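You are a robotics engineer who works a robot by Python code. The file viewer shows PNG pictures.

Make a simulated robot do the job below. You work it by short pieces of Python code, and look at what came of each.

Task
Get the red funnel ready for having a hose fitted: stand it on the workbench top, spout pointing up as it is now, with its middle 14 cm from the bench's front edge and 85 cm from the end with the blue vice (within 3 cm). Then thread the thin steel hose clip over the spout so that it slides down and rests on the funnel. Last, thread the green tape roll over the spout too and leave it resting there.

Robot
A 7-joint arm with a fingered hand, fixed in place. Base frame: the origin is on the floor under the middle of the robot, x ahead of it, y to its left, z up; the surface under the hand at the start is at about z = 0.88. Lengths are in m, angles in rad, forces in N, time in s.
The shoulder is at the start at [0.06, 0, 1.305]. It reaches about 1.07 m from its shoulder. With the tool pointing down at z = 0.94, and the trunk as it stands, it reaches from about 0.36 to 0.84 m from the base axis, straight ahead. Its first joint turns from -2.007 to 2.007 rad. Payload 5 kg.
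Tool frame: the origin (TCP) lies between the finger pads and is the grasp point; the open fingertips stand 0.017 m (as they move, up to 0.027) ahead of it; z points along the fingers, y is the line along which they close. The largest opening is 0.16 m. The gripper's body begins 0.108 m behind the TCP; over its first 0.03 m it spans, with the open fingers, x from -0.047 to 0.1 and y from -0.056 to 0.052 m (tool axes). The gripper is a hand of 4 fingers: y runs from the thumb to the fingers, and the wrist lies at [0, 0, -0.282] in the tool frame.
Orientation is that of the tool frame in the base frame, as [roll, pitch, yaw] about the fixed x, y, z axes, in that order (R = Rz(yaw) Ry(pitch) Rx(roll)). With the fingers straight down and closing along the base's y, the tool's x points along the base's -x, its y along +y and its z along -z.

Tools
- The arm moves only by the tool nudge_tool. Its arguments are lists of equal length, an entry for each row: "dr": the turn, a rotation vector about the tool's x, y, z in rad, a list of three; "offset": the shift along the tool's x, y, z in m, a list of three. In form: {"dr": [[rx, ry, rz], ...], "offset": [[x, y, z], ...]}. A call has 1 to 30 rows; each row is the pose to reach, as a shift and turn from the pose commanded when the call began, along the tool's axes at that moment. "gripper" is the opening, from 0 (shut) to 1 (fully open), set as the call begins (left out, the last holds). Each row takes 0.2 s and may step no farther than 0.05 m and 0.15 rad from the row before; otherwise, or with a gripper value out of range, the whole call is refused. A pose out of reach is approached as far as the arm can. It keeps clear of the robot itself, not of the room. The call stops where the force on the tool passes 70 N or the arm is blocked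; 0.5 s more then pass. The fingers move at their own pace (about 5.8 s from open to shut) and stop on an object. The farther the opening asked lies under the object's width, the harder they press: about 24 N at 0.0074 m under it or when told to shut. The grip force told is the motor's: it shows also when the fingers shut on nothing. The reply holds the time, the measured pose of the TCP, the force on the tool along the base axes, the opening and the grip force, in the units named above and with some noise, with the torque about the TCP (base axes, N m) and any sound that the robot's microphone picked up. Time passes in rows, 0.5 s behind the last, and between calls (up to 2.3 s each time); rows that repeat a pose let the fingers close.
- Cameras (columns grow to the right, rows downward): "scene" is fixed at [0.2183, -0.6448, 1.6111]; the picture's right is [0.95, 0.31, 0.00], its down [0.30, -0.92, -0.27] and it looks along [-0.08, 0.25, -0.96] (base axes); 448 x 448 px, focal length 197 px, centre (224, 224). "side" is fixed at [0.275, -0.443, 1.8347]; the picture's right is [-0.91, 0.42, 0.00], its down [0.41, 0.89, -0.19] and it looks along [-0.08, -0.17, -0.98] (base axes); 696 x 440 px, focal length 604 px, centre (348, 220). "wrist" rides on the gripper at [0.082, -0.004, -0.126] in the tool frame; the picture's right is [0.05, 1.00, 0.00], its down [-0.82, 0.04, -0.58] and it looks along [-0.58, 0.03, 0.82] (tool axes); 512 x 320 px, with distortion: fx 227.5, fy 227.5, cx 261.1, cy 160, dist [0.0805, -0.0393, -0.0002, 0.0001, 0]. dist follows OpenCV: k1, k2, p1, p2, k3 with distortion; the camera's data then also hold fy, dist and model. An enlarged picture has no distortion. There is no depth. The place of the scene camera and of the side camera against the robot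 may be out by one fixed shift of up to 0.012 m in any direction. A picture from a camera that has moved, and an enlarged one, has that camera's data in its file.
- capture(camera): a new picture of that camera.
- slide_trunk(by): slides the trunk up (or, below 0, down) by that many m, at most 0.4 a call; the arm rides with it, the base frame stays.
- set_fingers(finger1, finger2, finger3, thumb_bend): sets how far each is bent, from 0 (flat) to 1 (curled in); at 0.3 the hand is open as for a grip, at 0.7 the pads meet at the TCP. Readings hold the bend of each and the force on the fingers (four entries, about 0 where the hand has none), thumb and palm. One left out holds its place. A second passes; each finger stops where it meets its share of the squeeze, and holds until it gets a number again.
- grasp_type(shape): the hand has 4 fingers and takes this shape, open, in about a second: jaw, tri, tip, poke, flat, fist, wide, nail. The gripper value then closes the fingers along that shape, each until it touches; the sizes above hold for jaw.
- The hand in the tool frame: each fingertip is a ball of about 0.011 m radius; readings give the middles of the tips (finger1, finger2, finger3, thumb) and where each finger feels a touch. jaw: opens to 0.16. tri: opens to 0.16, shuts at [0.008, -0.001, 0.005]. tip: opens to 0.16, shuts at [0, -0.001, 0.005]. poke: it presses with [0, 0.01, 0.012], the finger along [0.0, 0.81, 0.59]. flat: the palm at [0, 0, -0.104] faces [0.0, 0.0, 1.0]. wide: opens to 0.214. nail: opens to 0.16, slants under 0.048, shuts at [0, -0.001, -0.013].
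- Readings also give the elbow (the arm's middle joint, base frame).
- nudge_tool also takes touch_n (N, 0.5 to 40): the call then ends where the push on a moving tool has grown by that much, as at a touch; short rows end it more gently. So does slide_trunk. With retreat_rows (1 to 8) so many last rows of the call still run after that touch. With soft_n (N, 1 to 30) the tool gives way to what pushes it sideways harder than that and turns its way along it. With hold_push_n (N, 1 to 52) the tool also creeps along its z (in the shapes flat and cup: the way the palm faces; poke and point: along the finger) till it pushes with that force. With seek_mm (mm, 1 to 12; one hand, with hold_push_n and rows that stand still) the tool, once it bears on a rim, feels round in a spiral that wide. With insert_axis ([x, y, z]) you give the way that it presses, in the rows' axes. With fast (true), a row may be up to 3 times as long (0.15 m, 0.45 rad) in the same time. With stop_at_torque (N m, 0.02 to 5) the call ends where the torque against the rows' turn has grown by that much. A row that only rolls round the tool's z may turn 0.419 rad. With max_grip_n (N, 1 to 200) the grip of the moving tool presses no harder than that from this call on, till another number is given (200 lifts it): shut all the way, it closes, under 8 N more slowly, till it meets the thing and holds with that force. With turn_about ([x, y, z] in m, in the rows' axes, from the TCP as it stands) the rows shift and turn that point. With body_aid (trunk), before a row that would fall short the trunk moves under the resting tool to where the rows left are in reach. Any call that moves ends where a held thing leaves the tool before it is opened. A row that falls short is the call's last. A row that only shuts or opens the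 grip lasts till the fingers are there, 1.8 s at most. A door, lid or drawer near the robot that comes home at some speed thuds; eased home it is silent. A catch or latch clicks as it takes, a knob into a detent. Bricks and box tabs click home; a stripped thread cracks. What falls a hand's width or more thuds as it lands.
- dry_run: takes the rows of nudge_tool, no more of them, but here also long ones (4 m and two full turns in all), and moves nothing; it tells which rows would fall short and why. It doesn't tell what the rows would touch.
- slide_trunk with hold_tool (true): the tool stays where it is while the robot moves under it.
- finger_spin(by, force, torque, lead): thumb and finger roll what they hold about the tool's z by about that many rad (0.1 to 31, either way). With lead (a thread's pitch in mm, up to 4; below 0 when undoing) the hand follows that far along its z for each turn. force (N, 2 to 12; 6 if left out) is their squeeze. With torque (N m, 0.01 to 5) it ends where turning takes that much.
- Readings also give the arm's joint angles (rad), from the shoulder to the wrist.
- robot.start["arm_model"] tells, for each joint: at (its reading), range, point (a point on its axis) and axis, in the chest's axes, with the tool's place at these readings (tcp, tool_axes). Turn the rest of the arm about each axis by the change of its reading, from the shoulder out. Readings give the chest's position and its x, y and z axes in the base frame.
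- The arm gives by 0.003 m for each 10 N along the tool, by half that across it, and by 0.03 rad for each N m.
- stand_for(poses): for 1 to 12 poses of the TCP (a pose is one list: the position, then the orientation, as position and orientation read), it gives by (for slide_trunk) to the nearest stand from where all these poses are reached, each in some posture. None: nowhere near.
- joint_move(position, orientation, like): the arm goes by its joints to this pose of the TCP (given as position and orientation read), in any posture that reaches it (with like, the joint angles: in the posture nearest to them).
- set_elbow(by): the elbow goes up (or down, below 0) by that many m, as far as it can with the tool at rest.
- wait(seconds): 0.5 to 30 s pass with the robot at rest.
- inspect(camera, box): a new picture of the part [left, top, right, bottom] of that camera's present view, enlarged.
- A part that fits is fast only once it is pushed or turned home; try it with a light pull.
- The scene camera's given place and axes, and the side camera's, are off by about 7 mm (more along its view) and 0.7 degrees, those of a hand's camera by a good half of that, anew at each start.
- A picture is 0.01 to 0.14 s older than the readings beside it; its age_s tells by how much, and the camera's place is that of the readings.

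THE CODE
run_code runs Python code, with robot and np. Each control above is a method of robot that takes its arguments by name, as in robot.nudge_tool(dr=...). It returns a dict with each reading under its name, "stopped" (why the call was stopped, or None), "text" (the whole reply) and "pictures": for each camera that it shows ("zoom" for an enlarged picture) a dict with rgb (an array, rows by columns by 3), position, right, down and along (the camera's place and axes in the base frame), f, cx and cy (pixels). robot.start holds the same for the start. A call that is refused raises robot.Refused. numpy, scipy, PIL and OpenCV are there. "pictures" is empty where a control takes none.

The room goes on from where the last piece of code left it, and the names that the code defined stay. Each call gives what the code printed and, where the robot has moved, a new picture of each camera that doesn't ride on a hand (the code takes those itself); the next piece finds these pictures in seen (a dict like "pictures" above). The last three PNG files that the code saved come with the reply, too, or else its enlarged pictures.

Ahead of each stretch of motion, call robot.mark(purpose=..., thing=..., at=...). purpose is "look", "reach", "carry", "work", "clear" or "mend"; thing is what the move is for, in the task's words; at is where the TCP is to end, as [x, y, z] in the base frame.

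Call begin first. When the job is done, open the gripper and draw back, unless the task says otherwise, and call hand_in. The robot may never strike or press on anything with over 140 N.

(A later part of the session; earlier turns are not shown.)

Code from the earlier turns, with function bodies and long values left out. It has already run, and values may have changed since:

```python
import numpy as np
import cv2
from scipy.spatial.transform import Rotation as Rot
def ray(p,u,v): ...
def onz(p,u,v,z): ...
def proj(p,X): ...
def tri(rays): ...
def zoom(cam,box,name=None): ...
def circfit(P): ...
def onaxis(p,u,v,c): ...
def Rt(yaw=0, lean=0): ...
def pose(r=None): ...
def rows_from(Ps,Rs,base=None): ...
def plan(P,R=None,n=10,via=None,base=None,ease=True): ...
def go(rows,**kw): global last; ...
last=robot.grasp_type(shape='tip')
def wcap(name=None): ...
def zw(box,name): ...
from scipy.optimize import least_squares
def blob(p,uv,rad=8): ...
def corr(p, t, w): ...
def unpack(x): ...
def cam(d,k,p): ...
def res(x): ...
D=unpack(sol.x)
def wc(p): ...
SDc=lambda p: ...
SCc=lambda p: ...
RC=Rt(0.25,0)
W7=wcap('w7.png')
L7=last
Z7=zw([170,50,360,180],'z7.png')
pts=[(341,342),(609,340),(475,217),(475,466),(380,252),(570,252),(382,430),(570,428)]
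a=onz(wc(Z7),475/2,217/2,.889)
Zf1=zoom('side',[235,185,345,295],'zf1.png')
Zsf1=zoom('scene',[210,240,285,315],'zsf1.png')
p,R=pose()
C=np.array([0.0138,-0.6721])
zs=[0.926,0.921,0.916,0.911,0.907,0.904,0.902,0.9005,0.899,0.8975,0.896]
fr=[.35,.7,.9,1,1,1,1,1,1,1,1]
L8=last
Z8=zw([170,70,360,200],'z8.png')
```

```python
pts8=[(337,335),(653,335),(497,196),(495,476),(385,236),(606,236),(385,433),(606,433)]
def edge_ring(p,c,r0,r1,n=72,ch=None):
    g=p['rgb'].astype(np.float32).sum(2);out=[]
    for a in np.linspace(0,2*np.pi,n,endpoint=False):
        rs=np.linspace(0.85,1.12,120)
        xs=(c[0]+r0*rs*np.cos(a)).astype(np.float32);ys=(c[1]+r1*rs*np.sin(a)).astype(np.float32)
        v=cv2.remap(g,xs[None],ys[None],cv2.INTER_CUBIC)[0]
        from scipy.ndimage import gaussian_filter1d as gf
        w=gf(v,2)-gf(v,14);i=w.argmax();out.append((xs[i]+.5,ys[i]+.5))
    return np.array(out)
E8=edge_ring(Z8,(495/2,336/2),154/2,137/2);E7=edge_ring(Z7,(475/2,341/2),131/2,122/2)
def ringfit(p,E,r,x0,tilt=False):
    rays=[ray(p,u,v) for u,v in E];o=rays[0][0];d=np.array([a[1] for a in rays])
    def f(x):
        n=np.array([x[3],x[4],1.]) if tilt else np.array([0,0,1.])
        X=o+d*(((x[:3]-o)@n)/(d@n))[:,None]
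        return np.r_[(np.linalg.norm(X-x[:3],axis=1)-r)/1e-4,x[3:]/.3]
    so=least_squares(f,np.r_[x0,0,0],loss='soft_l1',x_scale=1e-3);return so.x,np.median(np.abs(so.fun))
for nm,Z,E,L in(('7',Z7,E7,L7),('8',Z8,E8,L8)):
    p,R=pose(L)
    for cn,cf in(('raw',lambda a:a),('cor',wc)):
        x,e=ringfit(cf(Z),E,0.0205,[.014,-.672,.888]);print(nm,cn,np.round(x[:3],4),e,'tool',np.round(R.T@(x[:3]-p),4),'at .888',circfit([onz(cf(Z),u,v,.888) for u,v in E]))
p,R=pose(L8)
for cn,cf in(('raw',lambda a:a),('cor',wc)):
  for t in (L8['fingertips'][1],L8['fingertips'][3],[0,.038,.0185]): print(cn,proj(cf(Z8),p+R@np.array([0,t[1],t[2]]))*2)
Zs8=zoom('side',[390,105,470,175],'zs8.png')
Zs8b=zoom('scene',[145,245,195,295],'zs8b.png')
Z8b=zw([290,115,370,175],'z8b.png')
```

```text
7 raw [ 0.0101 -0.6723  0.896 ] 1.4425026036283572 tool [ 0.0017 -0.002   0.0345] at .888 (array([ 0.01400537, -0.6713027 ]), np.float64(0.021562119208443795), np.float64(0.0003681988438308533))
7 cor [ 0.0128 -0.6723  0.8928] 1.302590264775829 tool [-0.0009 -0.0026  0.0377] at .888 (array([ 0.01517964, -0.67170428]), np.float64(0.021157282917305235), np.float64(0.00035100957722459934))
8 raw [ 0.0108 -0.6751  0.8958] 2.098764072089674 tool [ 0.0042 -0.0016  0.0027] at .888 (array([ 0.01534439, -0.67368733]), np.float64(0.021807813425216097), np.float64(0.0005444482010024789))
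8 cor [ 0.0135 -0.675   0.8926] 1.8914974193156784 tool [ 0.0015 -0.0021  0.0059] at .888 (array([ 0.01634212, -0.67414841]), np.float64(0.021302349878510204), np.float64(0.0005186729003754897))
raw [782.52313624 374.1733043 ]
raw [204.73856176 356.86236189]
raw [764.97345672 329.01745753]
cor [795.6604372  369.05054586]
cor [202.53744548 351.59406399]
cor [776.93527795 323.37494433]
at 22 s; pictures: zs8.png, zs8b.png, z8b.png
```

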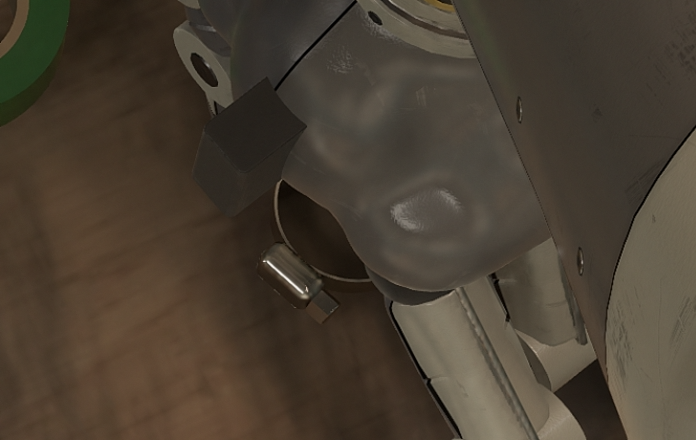

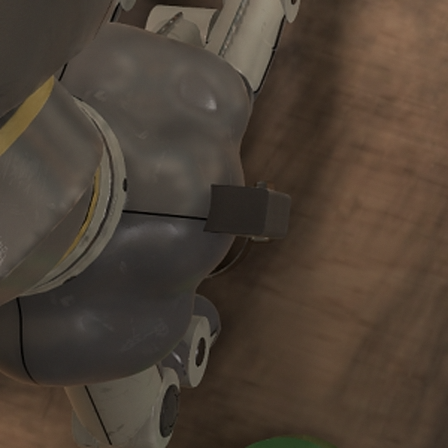

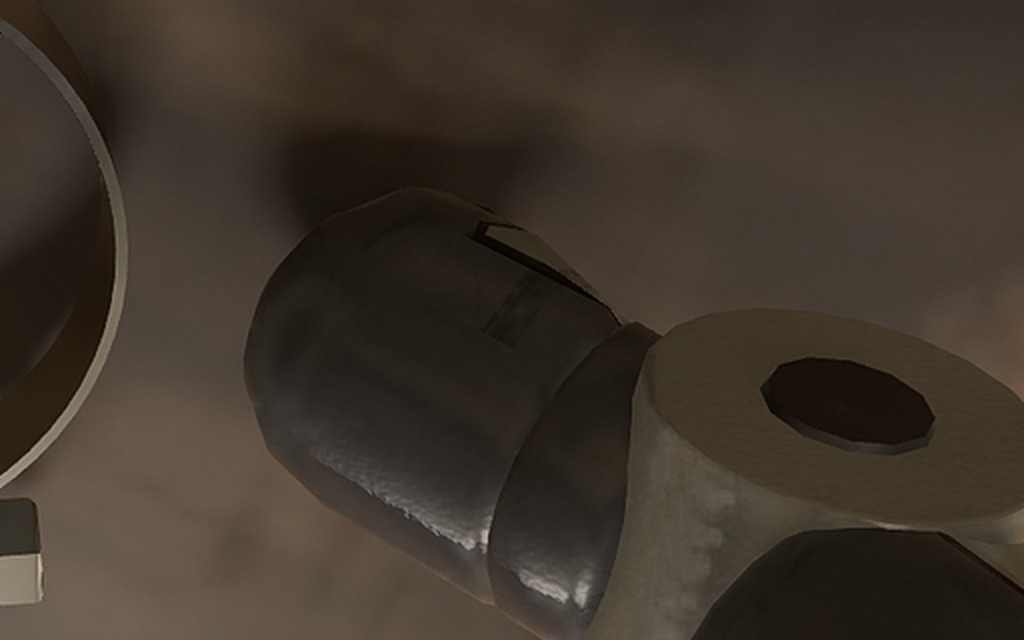

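```python
p,R=pose(L8)
for dz in (0,0.0047):
    print([np.round(R.T@(onz(wc(Z8),u/2,v/2,z+dz)-p),4) for u,v,z in [(707,385,.892),(790,388,.892),(294,372,.8935)]], np.round(R.T@(np.r_[circfit([onz(wc(Z8),u/2,v/2,.888+dz) for u,v in pts8])[0],.888+dz]-p),4))
print(Z8['position'],p+R@np.array([0.082,-0.004,-0.126]),Z8['f'])
```

```text
[array([-0.0034,  0.0267,  0.0066]), array([-0.0033,  0.038 ,  0.0066]), array([-0.0032, -0.0286,  0.0049])] [-0.0012 -0.002   0.0105]
[array([-0.0005,  0.0255,  0.0019]), array([-0.0004,  0.0364,  0.0019]), array([-0.0003, -0.0278,  0.0002])] [ 0.0015 -0.0022  0.0058]
[-0.0615 -0.6972  1.024 ] [-0.06388596 -0.6962024   1.02465295] 565.0
at 22 s; pictures: none, as the robot has not moved
```

```python
go(dict(dr=[[0,0,0]]*5,offset=[[0.002,-0.001,0]]*5),gripper=0.0,max_grip_n=5,hold_push_n=2)
L9=last
Z9=zw([170,70,360,200],'z9.png')
```

```text
t: 23.2
position: [0.0135, -0.6741, 0.8988]
orientation: [-3.141, -0.002, -2.902]
contact_force: [0.2, -0.1, 2.1]
mean force: [-0.01, 0.29, 1.51]
moment: [-0.06, -0.05, 0.0]
gripper_width: 0.0343
grasp_force: 4.7
shape: tip
bend: [0.09, 0.61, 0.09, 0.61]
finger forces: [0.1, 4.4, 0.1, 0.0, 5.0, 0.0]
fingertips: [[0.0295, 0.1171, -0.009], [-0.0001, 0.0278, 0.006], [-0.0297, 0.1169, -0.0087], [-0.0005, -0.0306, 0.0049]]
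touch: [-, [0.0009, 0.0193, 0.0085], -, [-0.0017, -0.0231, 0.0115]]
joint angles: [1.408, 1.183, -0.405, 1.213, 0.248, 0.983, 2.285]
elbow: [0.1052, -0.3704, 1.4139]
joints allow a turn about the tool's z of: [1.222, -5.934]
trunk travel left (down, up): [-0.913, 0.077]
chest position: [-0.0007, 0.0011, 1.3045]
chest axes: [[1.0, 0.0, 0.0], [0.0, 1.0, 0.0001], [0.0, -0.0001, 1.0]]
at 23 s; pictures: scene, side, z9.png
```

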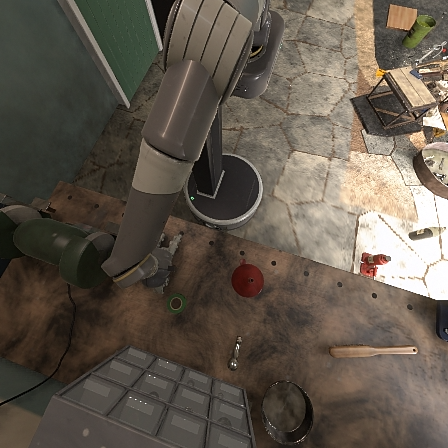

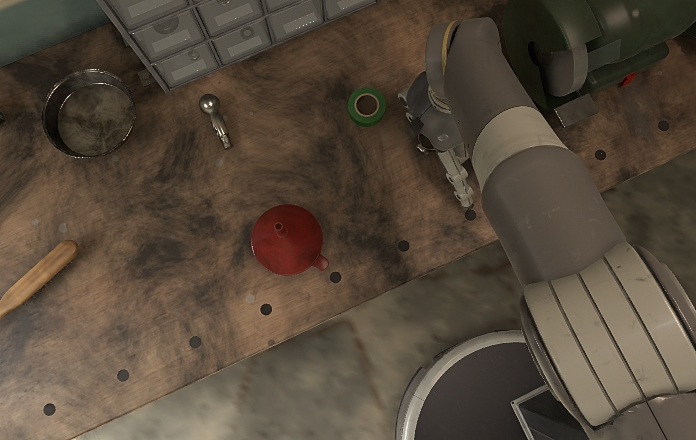

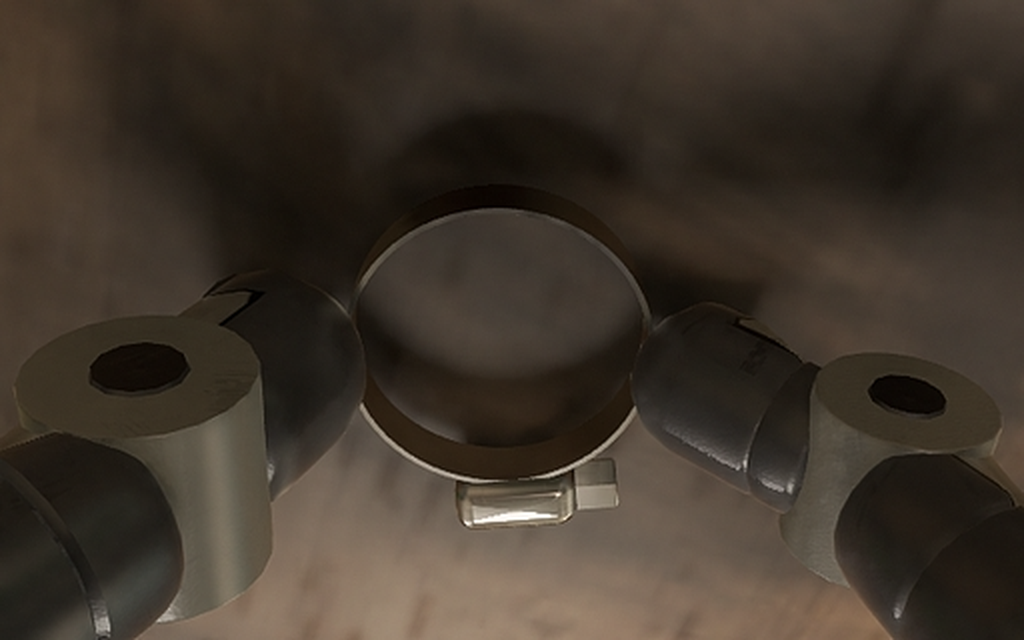

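```python
FT=np.array([0.2973,-0.6182])
robot.mark(purpose='carry',thing='steel hose clip',at=[FT[0],FT[1],0.965])
go(dict(dr=[[0,0,0]]*3,offset=[[0,0,-0.003],[0,0,-0.009],[0,0,-0.016]]))
L10=last
Z10=zw([170,70,360,200],'z10.png')
```

```text
t: 24.3
position: [0.014, -0.6744, 0.9152]
orientation: [3.14, 0.0, -2.902]
contact_force: [1.2, -0.2, 0.4]
moment: [0.02, 0.01, 0.02]
gripper_width: 0.0225
grasp_force: 0.0
shape: tip
bend: [0.12, 0.65, 0.12, 0.64]
finger forces: [0.1, 0.0, 0.1, 0.0, 0.0, 0.0]
fingertips: [[0.0294, 0.112, -0.0058], [-0.0004, 0.0199, 0.0054], [-0.03, 0.1128, -0.006], [0.0001, -0.0225, 0.0034]]
joint angles: [1.401, 1.159, -0.414, 1.223, 0.239, 1.005, 2.279]
elbow: [0.1065, -0.3678, 1.4238]
joints allow a turn about the tool's z of: [1.222, -5.934]
trunk travel left (down, up): [-0.913, 0.077]
chest position: [-0.0007, 0.0008, 1.3045]
chest axes: [[1.0, 0.0, 0.0], [0.0, 1.0, 0.0003], [0.0, -0.0003, 1.0]]
stopped in row 3: the held thing left the tool; the commanded pose is now the measured one
at 24 s; pictures: scene, side, z10.png
```

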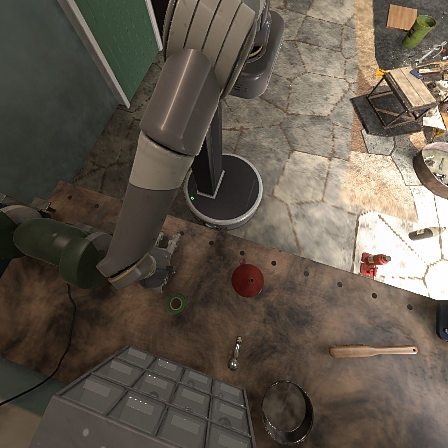

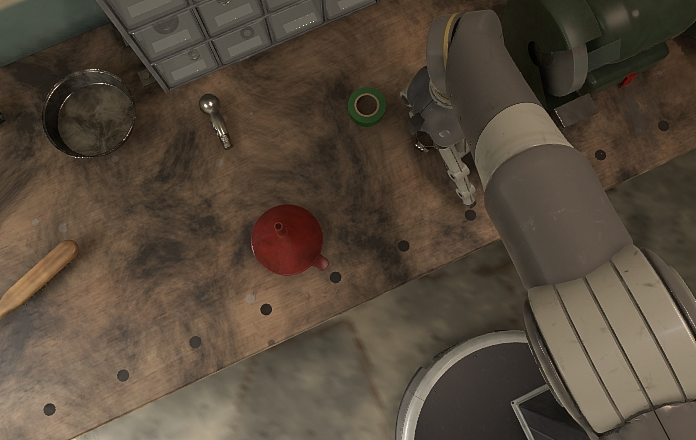

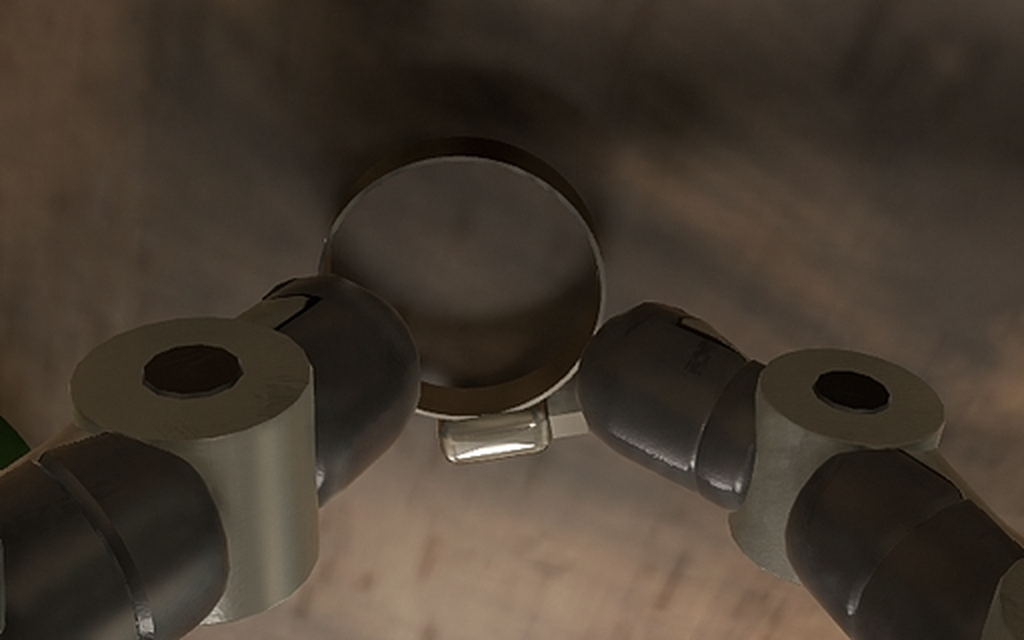

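```python
robot.mark(purpose='mend',thing='steel hose clip',at=[0.015,-0.678,0.886])
p,R=pose()
go(plan([0.0148,-0.678,0.93],R,n=3))
last=robot.grasp_type(shape='nail');print(last['text'])
go(dict(dr=[[0,0,0]]*2,offset=[[0,0,0]]*2),gripper=0.30,max_grip_n=10)
L11=last
W11=wcap('w11.png')
Z11=zw([170,60,360,190],'z11.png')
```

```text
t: 25.7
position: [0.0145, -0.6776, 0.9293]
orientation: [3.14, -0.002, -2.902]
contact_force: [0.4, 0.1, 0.6]
moment: [0.0, 0.01, 0.0]
gripper_width: 0.0
grasp_force: 3.2
shape: tip
bend: [0.07, 0.71, 0.07, 0.7]
finger forces: [0.0, 0.0, 0.0, 0.1, 0.1, 0.1]
fingertips: [[0.0297, 0.1192, -0.011], [-0.0002, 0.0072, 0.0068], [-0.0301, 0.1184, -0.0099], [-0.0001, -0.0117, 0.0036]]
joint angles: [1.395, 1.141, -0.424, 1.216, 0.225, 1.037, 2.278]
elbow: [0.1049, -0.3611, 1.4341]
joints allow a turn about the tool's z of: [1.222, -5.934]
trunk travel left (down, up): [-0.913, 0.077]
chest position: [-0.0006, 0.0008, 1.3045]
chest axes: [[1.0, 0.0, 0.0], [0.0, 1.0, 0.0003], [0.0, -0.0003, 1.0]]
t: 26.6
position: [0.0145, -0.6772, 0.9294]
orientation: [3.14, -0.002, -2.902]
contact_force: [0.1, -0.6, -0.2]
moment: [0.02, 0.03, -0.02]
gripper_width: 0.1603
grasp_force: 0.0
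shape: nail
bend: [0.0, 0.32, 0.0, 0.32]
finger forces: [0.0, 0.1, 0.0, 0.1, 0.1, 0.0]
fingertips: [[0.0304, 0.1249, -0.0143], [-0.0004, 0.0846, 0.0096], [-0.0295, 0.1251, -0.0146], [-0.0003, -0.0858, 0.0064]]
joint angles: [1.396, 1.141, -0.424, 1.216, 0.227, 1.035, 2.276]
elbow: [0.1049, -0.3611, 1.4341]
trunk travel left (down, up): [-0.913, 0.077]
chest position: [-0.0007, 0.0009, 1.3045]
chest axes: [[1.0, 0.0, 0.0], [0.0, 1.0, 0.0002], [0.0, -0.0002, 1.0]]
t: 29.7
position: [0.0145, -0.6772, 0.9294]
orientation: [3.14, -0.002, -2.902]
contact_force: [1.2, -0.5, -0.2]
mean force: [0.02, 0.13, 0.15]
moment: [0.01, -0.02, 0.01]
gripper_width: 0.0487
grasp_force: 0.1
shape: nail
bend: [0.03, 0.62, 0.03, 0.45]
finger forces: [0.0, 0.0, 0.0, 0.1, 0.0, 0.0]
fingertips: [[0.0299, 0.1221, -0.0119], [0.0003, 0.034, -0.0119], [-0.0304, 0.1218, -0.0122], [0.0001, -0.0369, -0.0137]]
joint angles: [1.396, 1.141, -0.424, 1.216, 0.227, 1.035, 2.276]
elbow: [0.1049, -0.3611, 1.4341]
joints allow a turn about the tool's z of: [1.222, -5.934]
trunk travel left (down, up): [-0.913, 0.077]
chest position: [-0.0007, 0.0009, 1.3045]
chest axes: [[1.0, 0.0, 0.0], [0.0, 1.0, 0.0002], [0.0, -0.0002, 1.0]]
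at 30 s; pictures: scene, side, w11.png, z11.png
```

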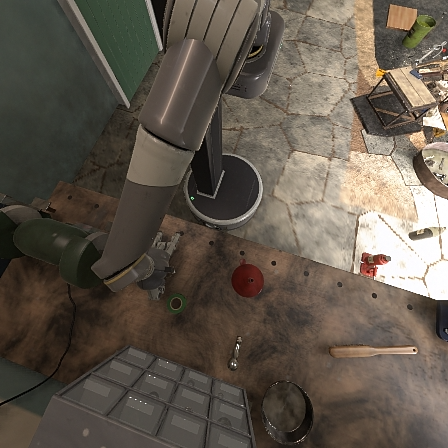

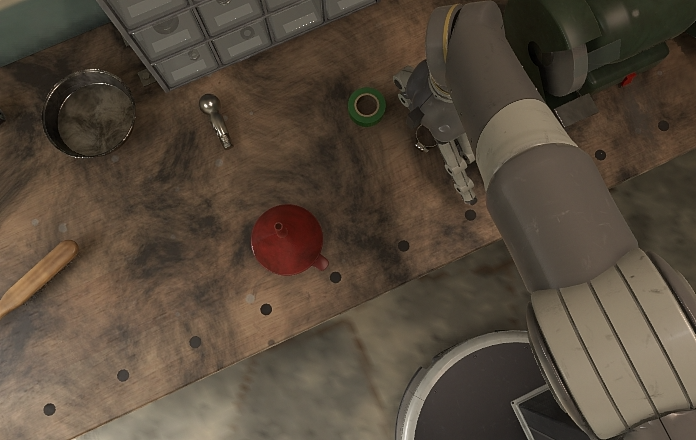

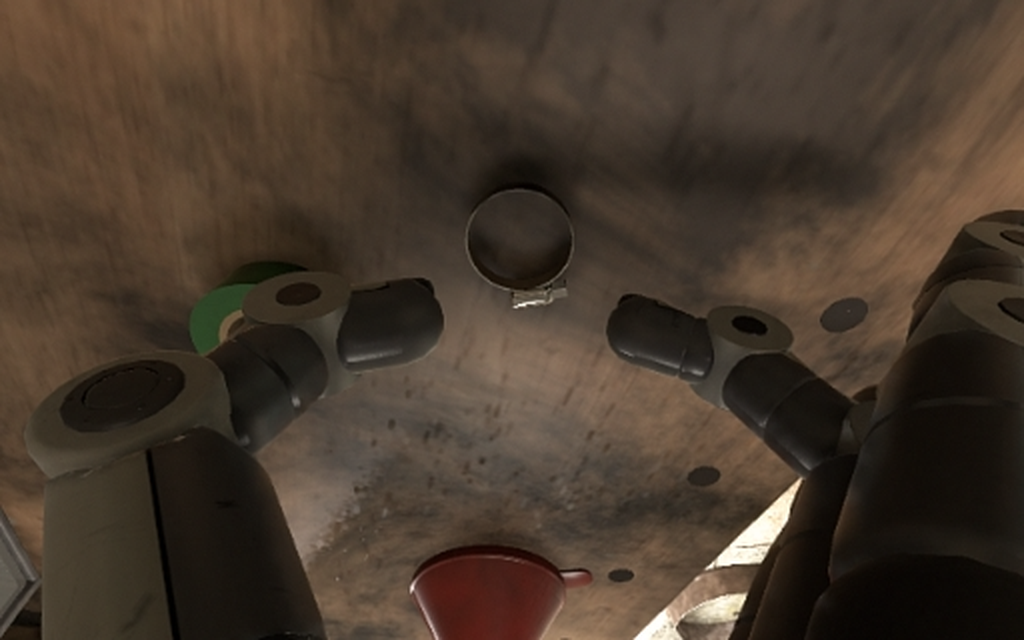

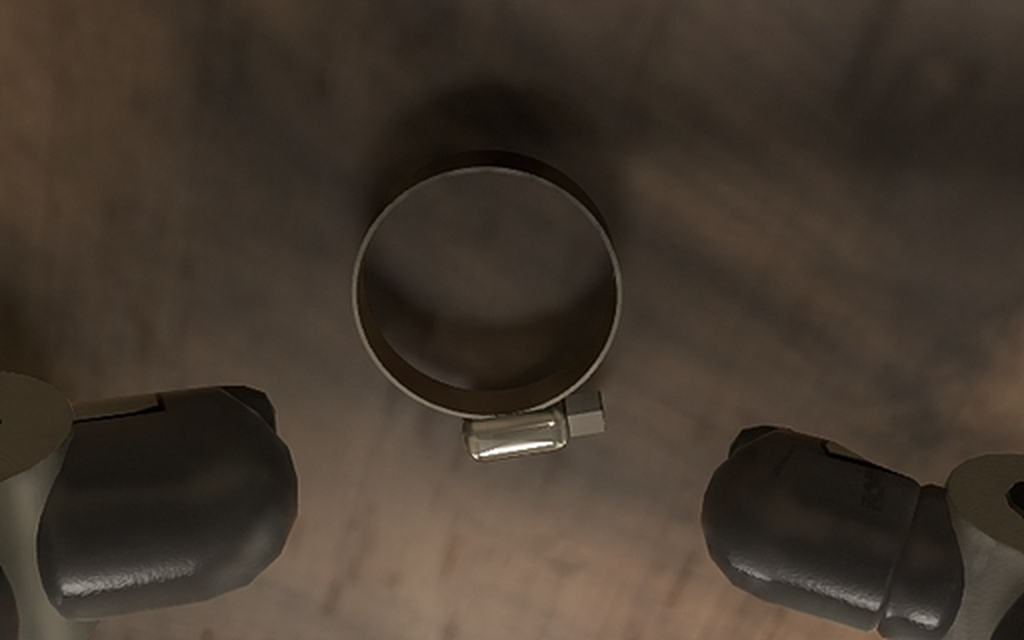

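```python
E11=edge_ring(Z11,(487/2,293/2),132/2,123/2)
x,e=ringfit(wc(Z11),E11,0.0205,[.014,-.677,.89]);print(x,e)
c,r_,e=circfit([onz(wc(Z11),u/2,v/2,.8927) for u,v in [(352,294),(622,293),(487,167),(486,418)]]);print(c,r_,e)
p,R=pose()
print('cam vs reading',Z11['position']-(p+R@np.array([0.082,-0.004,-0.126])))
RC=Rt(0.14,0)@Rot.from_rotvec([-0.012,0,0]).as_matrix()
print('thumb dz',(RC@np.array([0,-0.037,0]))[2])
C=c+(RC@np.array([0.0004,0.001,0]))[:2];print(C)
go(plan([C[0],C[1],0.896],RC,n=5))
L12=last
Z12=zw([170,80,360,210],'z12.png')
```

```text
[ 0.01414452 -0.67902907  0.89379948  0.          0.        ] 1.3202962476442646
[ 0.01464769 -0.67889666] 0.020897032666160078 0.0001341353588369972
cam vs reading [ 0.00221585  0.00068001 -0.00045722]
thumb dz -0.0004439893440767229
[ 0.01411207 -0.67796233]
t: 31.2
position: [0.014, -0.6797, 0.8951]
orientation: [3.129, -0.001, -3.004]
contact_force: [-0.3, -0.5, 0.0]
moment: [-0.02, -0.01, -0.01]
gripper_width: 0.0486
grasp_force: 0.1
shape: nail
bend: [0.02, 0.62, 0.02, 0.45]
finger forces: [0.0, 0.1, 0.0, 0.1, 0.1, 0.0]
fingertips: [[0.031, 0.1244, -0.0144], [-0.0003, 0.0352, -0.012], [-0.0302, 0.1253, -0.0151], [0.0002, -0.0365, -0.0143]]
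joint angles: [1.395, 1.22, -0.443, 1.161, 0.267, 1.037, 2.368]
elbow: [0.108, -0.3725, 1.4062]
joints allow a turn about the tool's z of: [1.047, -5.934]
trunk travel left (down, up): [-0.913, 0.077]
chest position: [-0.0007, 0.001, 1.3045]
chest axes: [[1.0, 0.0, 0.0], [0.0, 1.0, 0.0001], [0.0, -0.0001, 1.0]]
at 31 s; pictures: scene, side, z12.png
```

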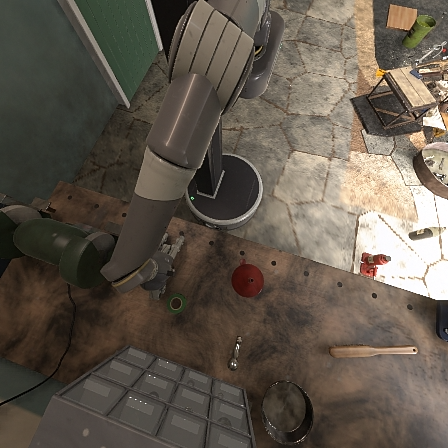

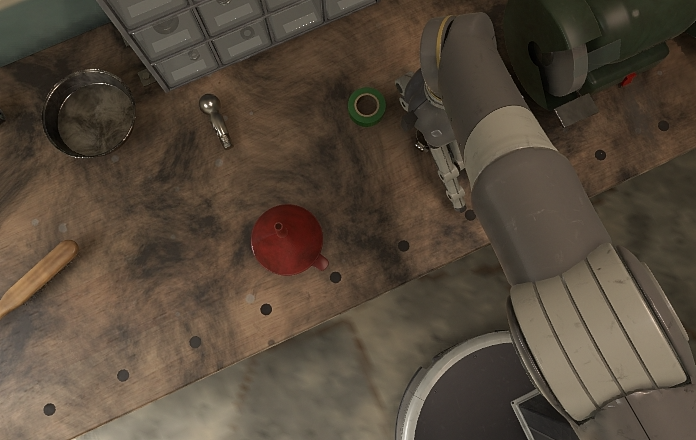

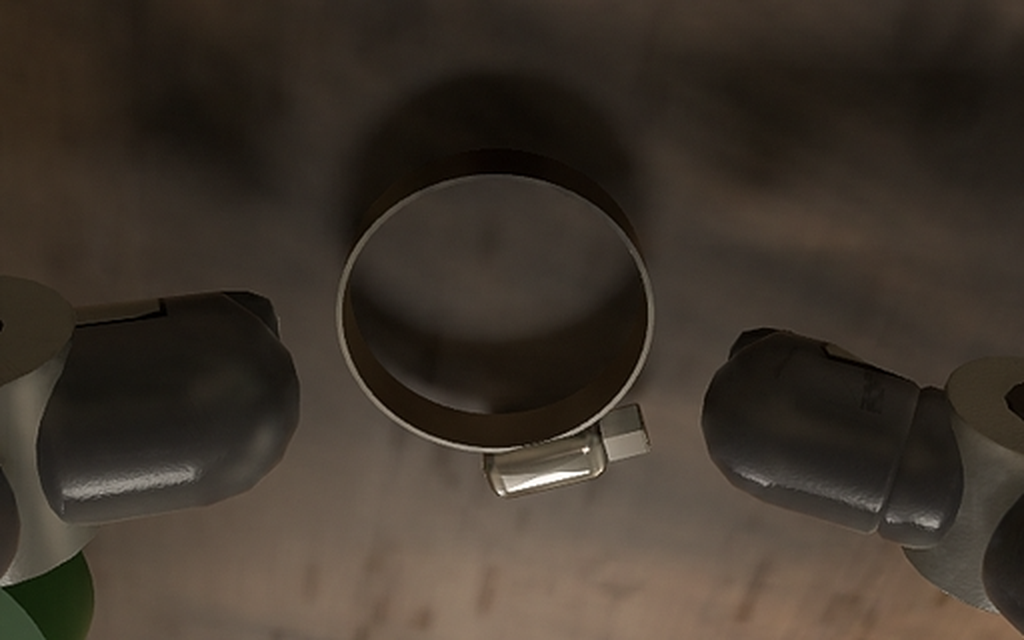

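```python
p,R=pose(L12)
def tl(Z,u,v,z): return R.T@(onz(wc(Z),u/2,v/2,z)-p)
f2=tl(Z12,702,410,p[2]+0.012+0.0047);th=tl(Z12,300,400,p[2]+0.0135+0.0047)
cc=R.T@(np.r_[circfit([onz(wc(Z12),u/2,v/2,.8927) for u,v in [(336,315),(656,312),(497,173),(495,453)]])[0],.8927]-p)
print(f2,th,cc)
d=cc-(f2+th)/2;print(d)
d=np.clip(d[:2],-.003,.003)
zs=[0.002,0.005,0.008,0.011,0.013,0.0145,0.016,0.0175,0.019]
go(dict(dr=[[0,0,0]]*len(zs),offset=[[d[0],d[1],z] for z in zs]),touch_n=3)
L13=last
Z13=zw([170,90,360,220],'z13.png')
```

```text
[ 0.00254032  0.02441236 -0.01639136] [ 0.003089   -0.02220045 -0.01847794] [0.00141703 0.00033089 0.00240578]
[-0.00139763 -0.00077507  0.01984043]
t: 33.8
position: [0.014, -0.6807, 0.8788]
orientation: [3.131, -0.001, -3.002]
contact_force: [-0.4, 0.1, 2.7]
moment: [0.01, 0.01, -0.01]
gripper_width: 0.0486
grasp_force: 0.1
shape: nail
bend: [0.02, 0.62, 0.02, 0.45]
finger forces: [0.1, 1.0, 0.0, 0.1, 1.6, 0.0]
fingertips: [[0.031, 0.1244, -0.0144], [-0.0003, 0.0352, -0.012], [-0.0302, 0.1253, -0.0151], [0.0002, -0.0365, -0.0143]]
touch: [-, [0.0, 0.0295, -0.0012], -, [-0.0002, -0.0327, -0.0009]]
joint angles: [1.398, 1.251, -0.44, 1.141, 0.281, 1.018, 2.374]
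elbow: [0.1089, -0.3761, 1.3903]
joints allow a turn about the tool's z of: [1.047, -5.934]
trunk travel left (down, up): [-0.913, 0.077]
chest position: [-0.0007, 0.0011, 1.3045]
chest axes: [[1.0, 0.0, 0.0], [0.0, 1.0, 0.0001], [0.0, -0.0001, 1.0]]
stopped in row 9: the force on the tool changed by as much as was asked; the commanded pose now lies on the row's line, as far along as the tool got
at 34 s; pictures: scene, side, z13.png
```

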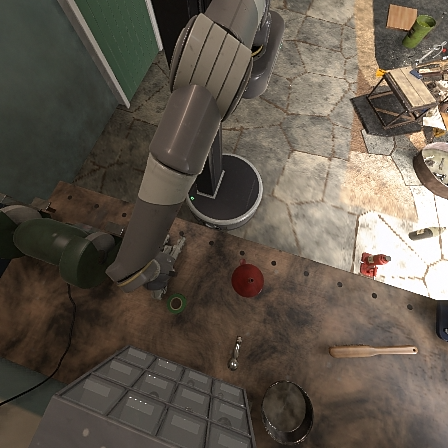

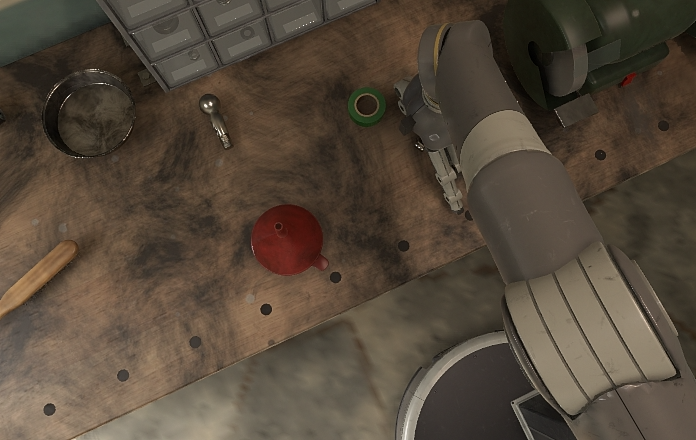

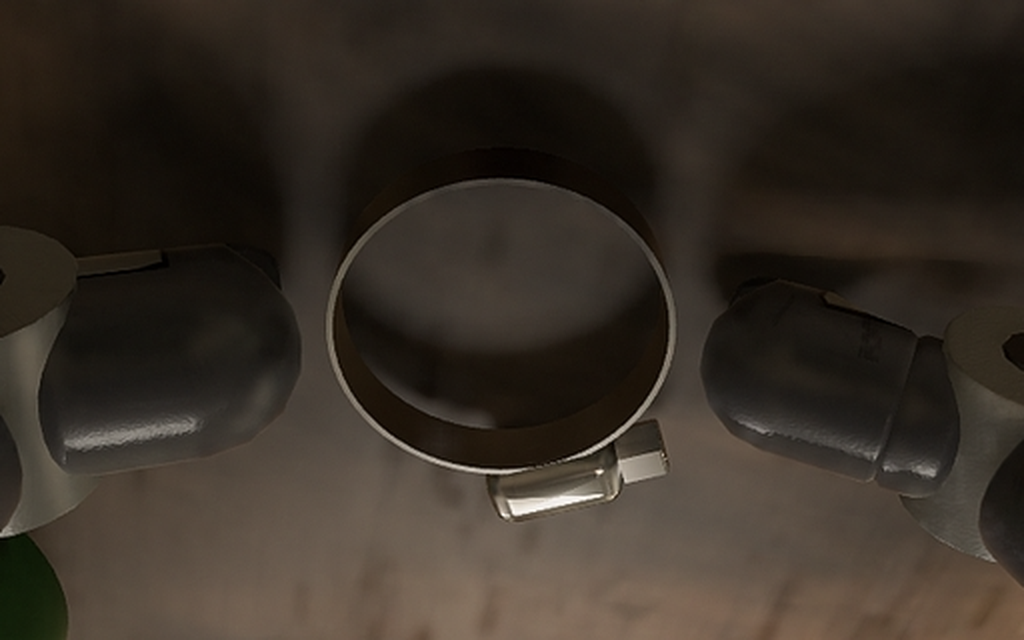

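```python
go(dict(dr=[[0,0,0]]*3,offset=[[0,0,0]]*3),gripper=0.0,max_grip_n=5,hold_push_n=3)
L14=last
Z14=zw([170,90,360,220],'z14.png')
```

```text
t: 35.5
position: [0.0141, -0.6789, 0.8795]
orientation: [3.116, -0.002, -3.005]
contact_force: [-0.5, 3.6, 6.2]
mean force: [-0.02, 1.25, 3.77]
moment: [0.65, 0.11, 0.04]
gripper_width: 0.0349
grasp_force: 5.3
shape: nail
bend: [0.11, 0.67, 0.11, 0.5]
finger forces: [2.9, 4.0, 3.0, 0.1, 3.9, 0.0]
fingertips: [[0.0303, 0.1142, -0.0066], [-0.0001, 0.0264, -0.0115], [-0.0299, 0.1138, -0.0062], [0.0007, -0.0324, -0.0143]]
touch: [[0.0304, 0.1141, 0.0035], [-0.0002, 0.0184, -0.011], [-0.0298, 0.1141, 0.0031], [0.0, -0.0224, -0.0099]]
joint angles: [1.398, 1.258, -0.445, 1.127, 0.267, 1.045, 2.374]
elbow: [0.1099, -0.3745, 1.3888]
joints allow a turn about the tool's z of: [1.047, -5.934]
trunk travel left (down, up): [-0.913, 0.077]
chest position: [-0.0008, 0.0015, 1.3046]
chest axes: [[1.0, -0.0001, 0.0001], [0.0001, 1.0, -0.0003], [-0.0001, 0.0003, 1.0]]
at 35 s; pictures: scene, side, z14.png
```

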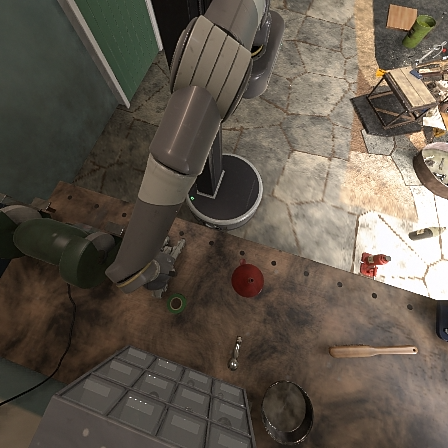

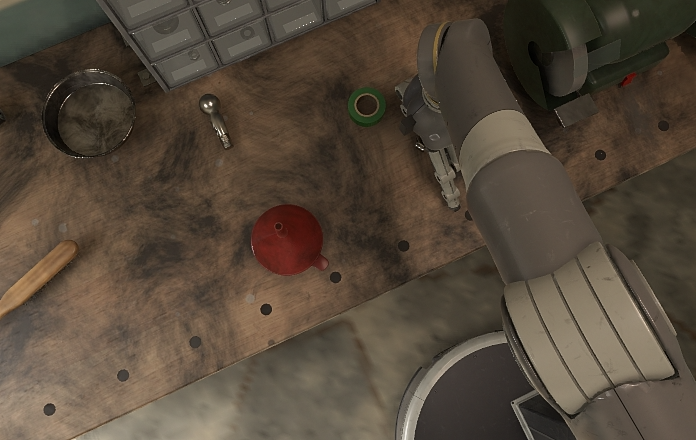

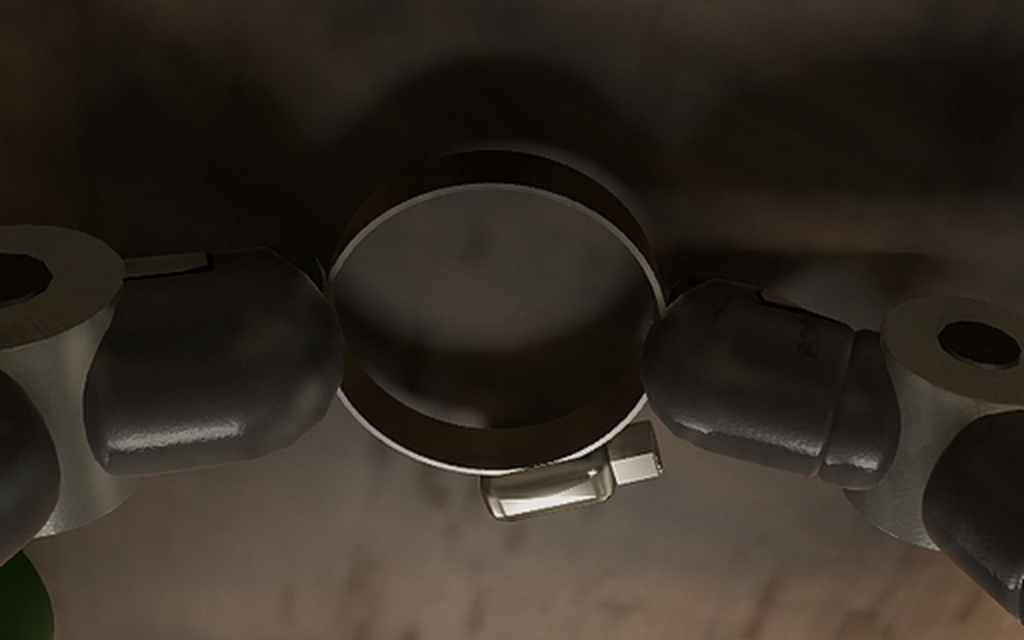

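```python
robot.mark(purpose='carry',thing='steel hose clip',at=[FT[0],FT[1],0.95])
go(dict(dr=[[0,0,0]]*3,offset=[[0,0,-0.006],[0,0,-0.014],[0,0,-0.022]]))
L15=last
Z15=zw([170,90,360,220],'z15.png')
```

```text
t: 36.5
position: [0.0139, -0.6794, 0.9]
orientation: [3.131, 0.001, -3.004]
contact_force: [-0.5, -1.2, 0.2]
moment: [0.02, 0.04, 0.0]
gripper_width: 0.0348
grasp_force: 4.9
shape: nail
bend: [0.22, 0.67, 0.21, 0.5]
finger forces: [0.1, 4.1, 0.0, 0.1, 3.9, 0.0]
fingertips: [[0.0299, 0.1012, 0.0024], [-0.0001, 0.0264, -0.0115], [-0.0298, 0.1013, 0.0022], [0.0007, -0.0324, -0.0143]]
touch: [-, [0.0006, 0.0194, -0.0108], -, [-0.0002, -0.0206, -0.0103]]
joint angles: [1.389, 1.213, -0.452, 1.164, 0.271, 1.042, 2.363]
elbow: [0.1103, -0.3704, 1.4072]
joints allow a turn about the tool's z of: [1.047, -5.934]
trunk travel left (down, up): [-0.913, 0.077]
chest position: [-0.0006, 0.001, 1.3045]
chest axes: [[1.0, 0.0, -0.0001], [0.0, 1.0, 0.0001], [0.0001, -0.0001, 1.0]]
at 37 s; pictures: scene, side, z15.png
```

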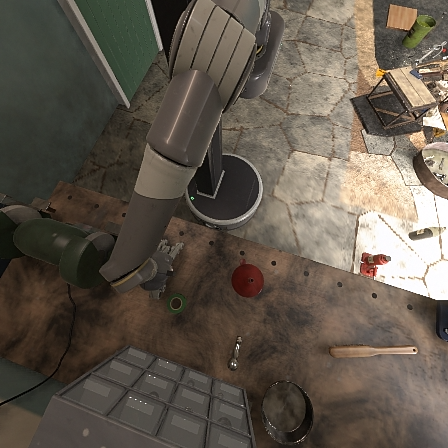

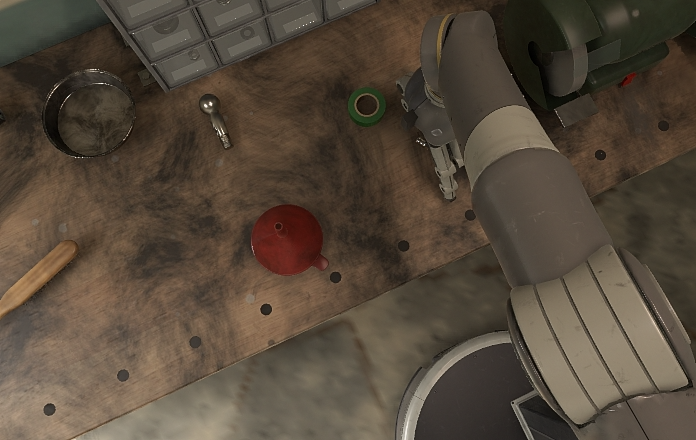

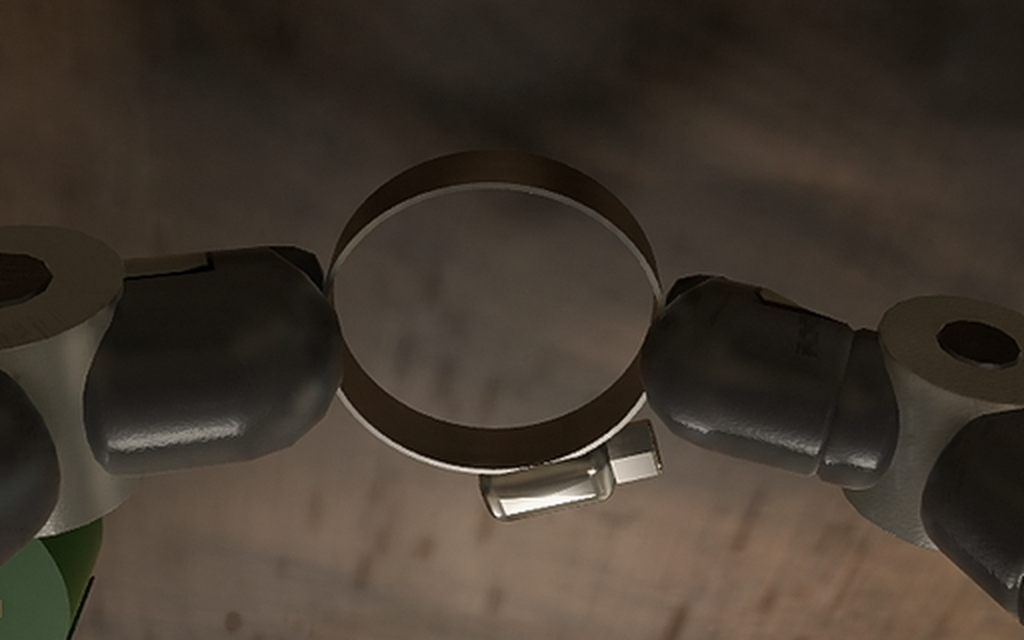

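```python
p,R=pose()
off=(R@np.array([0,-0.0015,0]))[:2]
G=FT-off
go(plan([G[0],G[1],1.022],R,n=16,via=[p+[0.0,0,0.12],[G[0]-0.07,G[1]-0.012,1.06]]))
L16=last
W16=wcap('w16.png')
Z16=zw([170,80,360,210],'z16.png')
```

```text
t: 40.1
position: [0.298, -0.6151, 1.0231]
orientation: [3.13, -0.001, -3.004]
contact_force: [0.2, 0.2, -0.3]
moment: [0.0, -0.01, 0.02]
gripper_width: 0.0347
grasp_force: 4.8
shape: nail
bend: [0.22, 0.67, 0.21, 0.5]
finger forces: [0.1, 4.0, 0.1, 0.0, 3.8, 0.1]
fingertips: [[0.0299, 0.1012, 0.0024], [-0.0001, 0.0264, -0.0115], [-0.0298, 0.1013, 0.0022], [0.0007, -0.0324, -0.0143]]
touch: [-, [-0.0005, 0.0191, -0.0113], -, [0.0005, -0.021, -0.0098]]
joint angles: [0.887, 0.969, -0.524, 1.326, 0.197, 1.164, 2.747]
elbow: [0.2568, -0.2745, 1.4973]
joints allow a turn about the tool's z of: [1.047, -6.283]
trunk travel left (down, up): [-0.913, 0.077]
chest position: [-0.0006, 0.0008, 1.3048]
chest axes: [[1.0, 0.0, -0.0001], [0.0, 1.0, 0.0003], [0.0001, -0.0003, 1.0]]
at 40 s; pictures: scene, side, w16.png, z16.png
```

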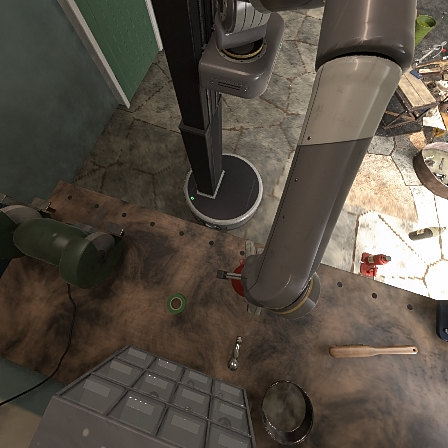

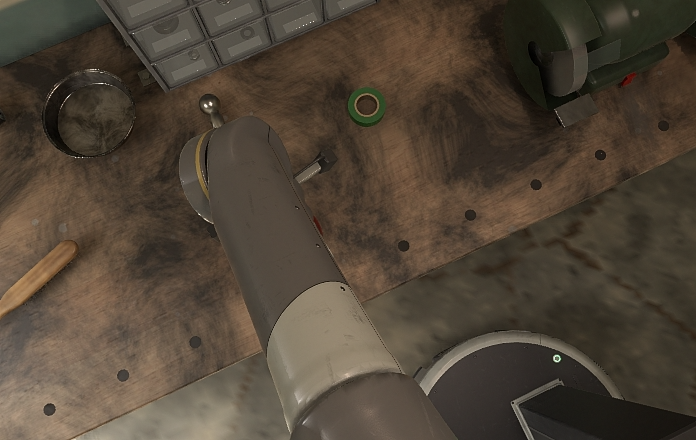

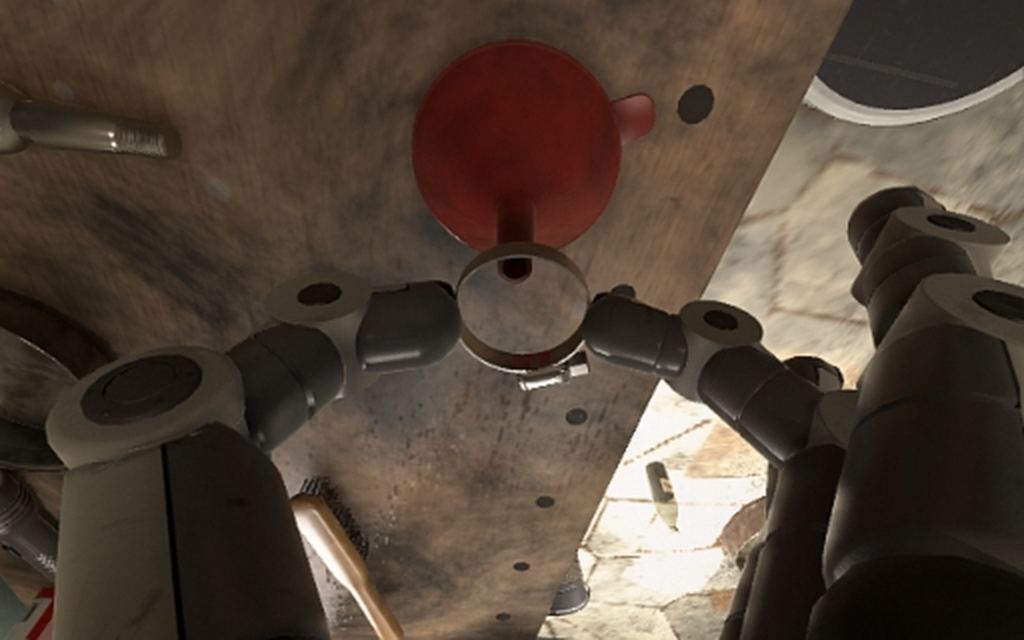

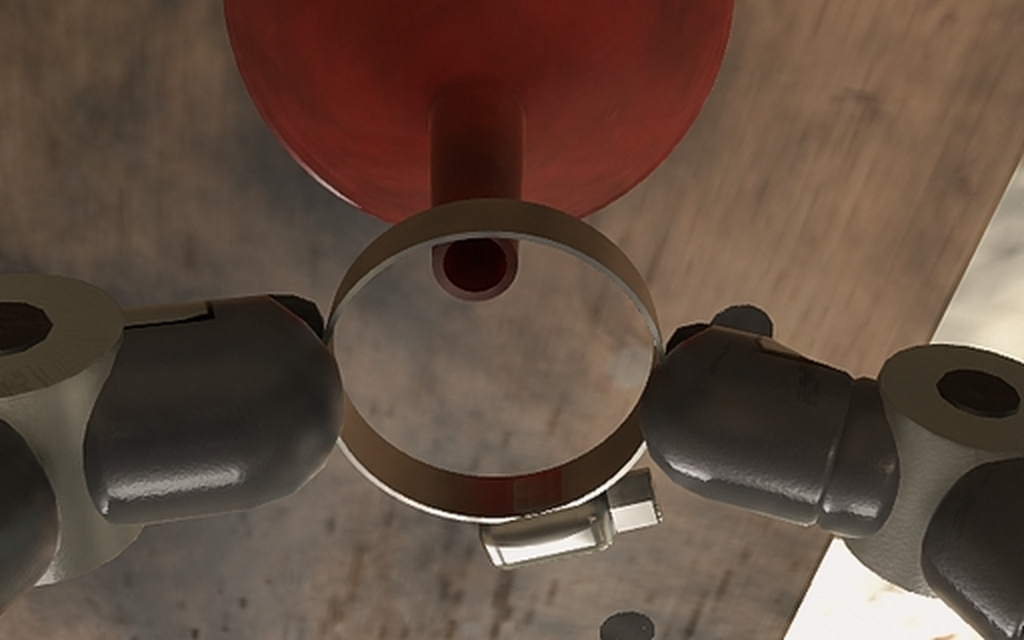

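```python
p,R=pose(L16)
tipw=onz(wc(Z16),475/2,262/2,1.0077)
cc=circfit([onz(wc(Z16),u/2,v/2,p[2]+.009+.0047) for u,v in [(495,231),(495,523),(330,332),(662,335),(340,437),(648,450)]])
rim=circfit([onz(wc(W16),u/2,v/2,.882+.0047) for u,v in [(412,148),(517,39),(622,148),(460,240),(580,234)]])
print(tipw,cc,rim)
d=tipw[:2]-cc[0];print(d)
assert np.linalg.norm(d)<0.006
G=p[:2]+d
go(plan([G[0],G[1],0.948],R,n=8,via=[[G[0],G[1],1.018],[G[0],G[1],1.01]]))
L17=last
Z17=zw([150,70,380,240],'z17.png')
```

```text
[ 0.29606567 -0.6186019   1.0077    ] (array([ 0.29672484, -0.61576042]), np.float64(0.020384305251436693), np.float64(0.00024061844640267354)) (array([ 0.29668751, -0.61769069]), np.float64(0.057321803529847164), np.float64(0.00031954659922386517))
[-0.00065917 -0.00284148]
t: 42.2
position: [0.2975, -0.6186, 0.9471]
orientation: [3.13, 0.001, -3.004]
contact_force: [-0.5, 0.0, -0.8]
moment: [0.0, -0.02, -0.02]
gripper_width: 0.0347
grasp_force: 4.8
shape: nail
bend: [0.22, 0.67, 0.21, 0.5]
finger forces: [0.1, 4.0, 0.0, 0.0, 3.8, 0.1]
fingertips: [[0.0299, 0.1012, 0.0024], [-0.0001, 0.0264, -0.0115], [-0.0298, 0.1013, 0.0022], [0.0007, -0.0324, -0.0143]]
touch: [-, [0.0, 0.0194, -0.0119], -, [0.0001, -0.0217, -0.0105]]
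joint angles: [0.911, 1.098, -0.494, 1.292, 0.286, 1.058, 2.754]
elbow: [0.2656, -0.2965, 1.4477]
joints allow a turn about the tool's z of: [0.873, -6.283]
trunk travel left (down, up): [-0.913, 0.077]
chest position: [-0.0007, 0.0009, 1.3048]
chest axes: [[1.0, 0.0, 0.0], [0.0, 1.0, 0.0002], [0.0, -0.0002, 1.0]]
at 42 s; pictures: scene, side, z17.png
```

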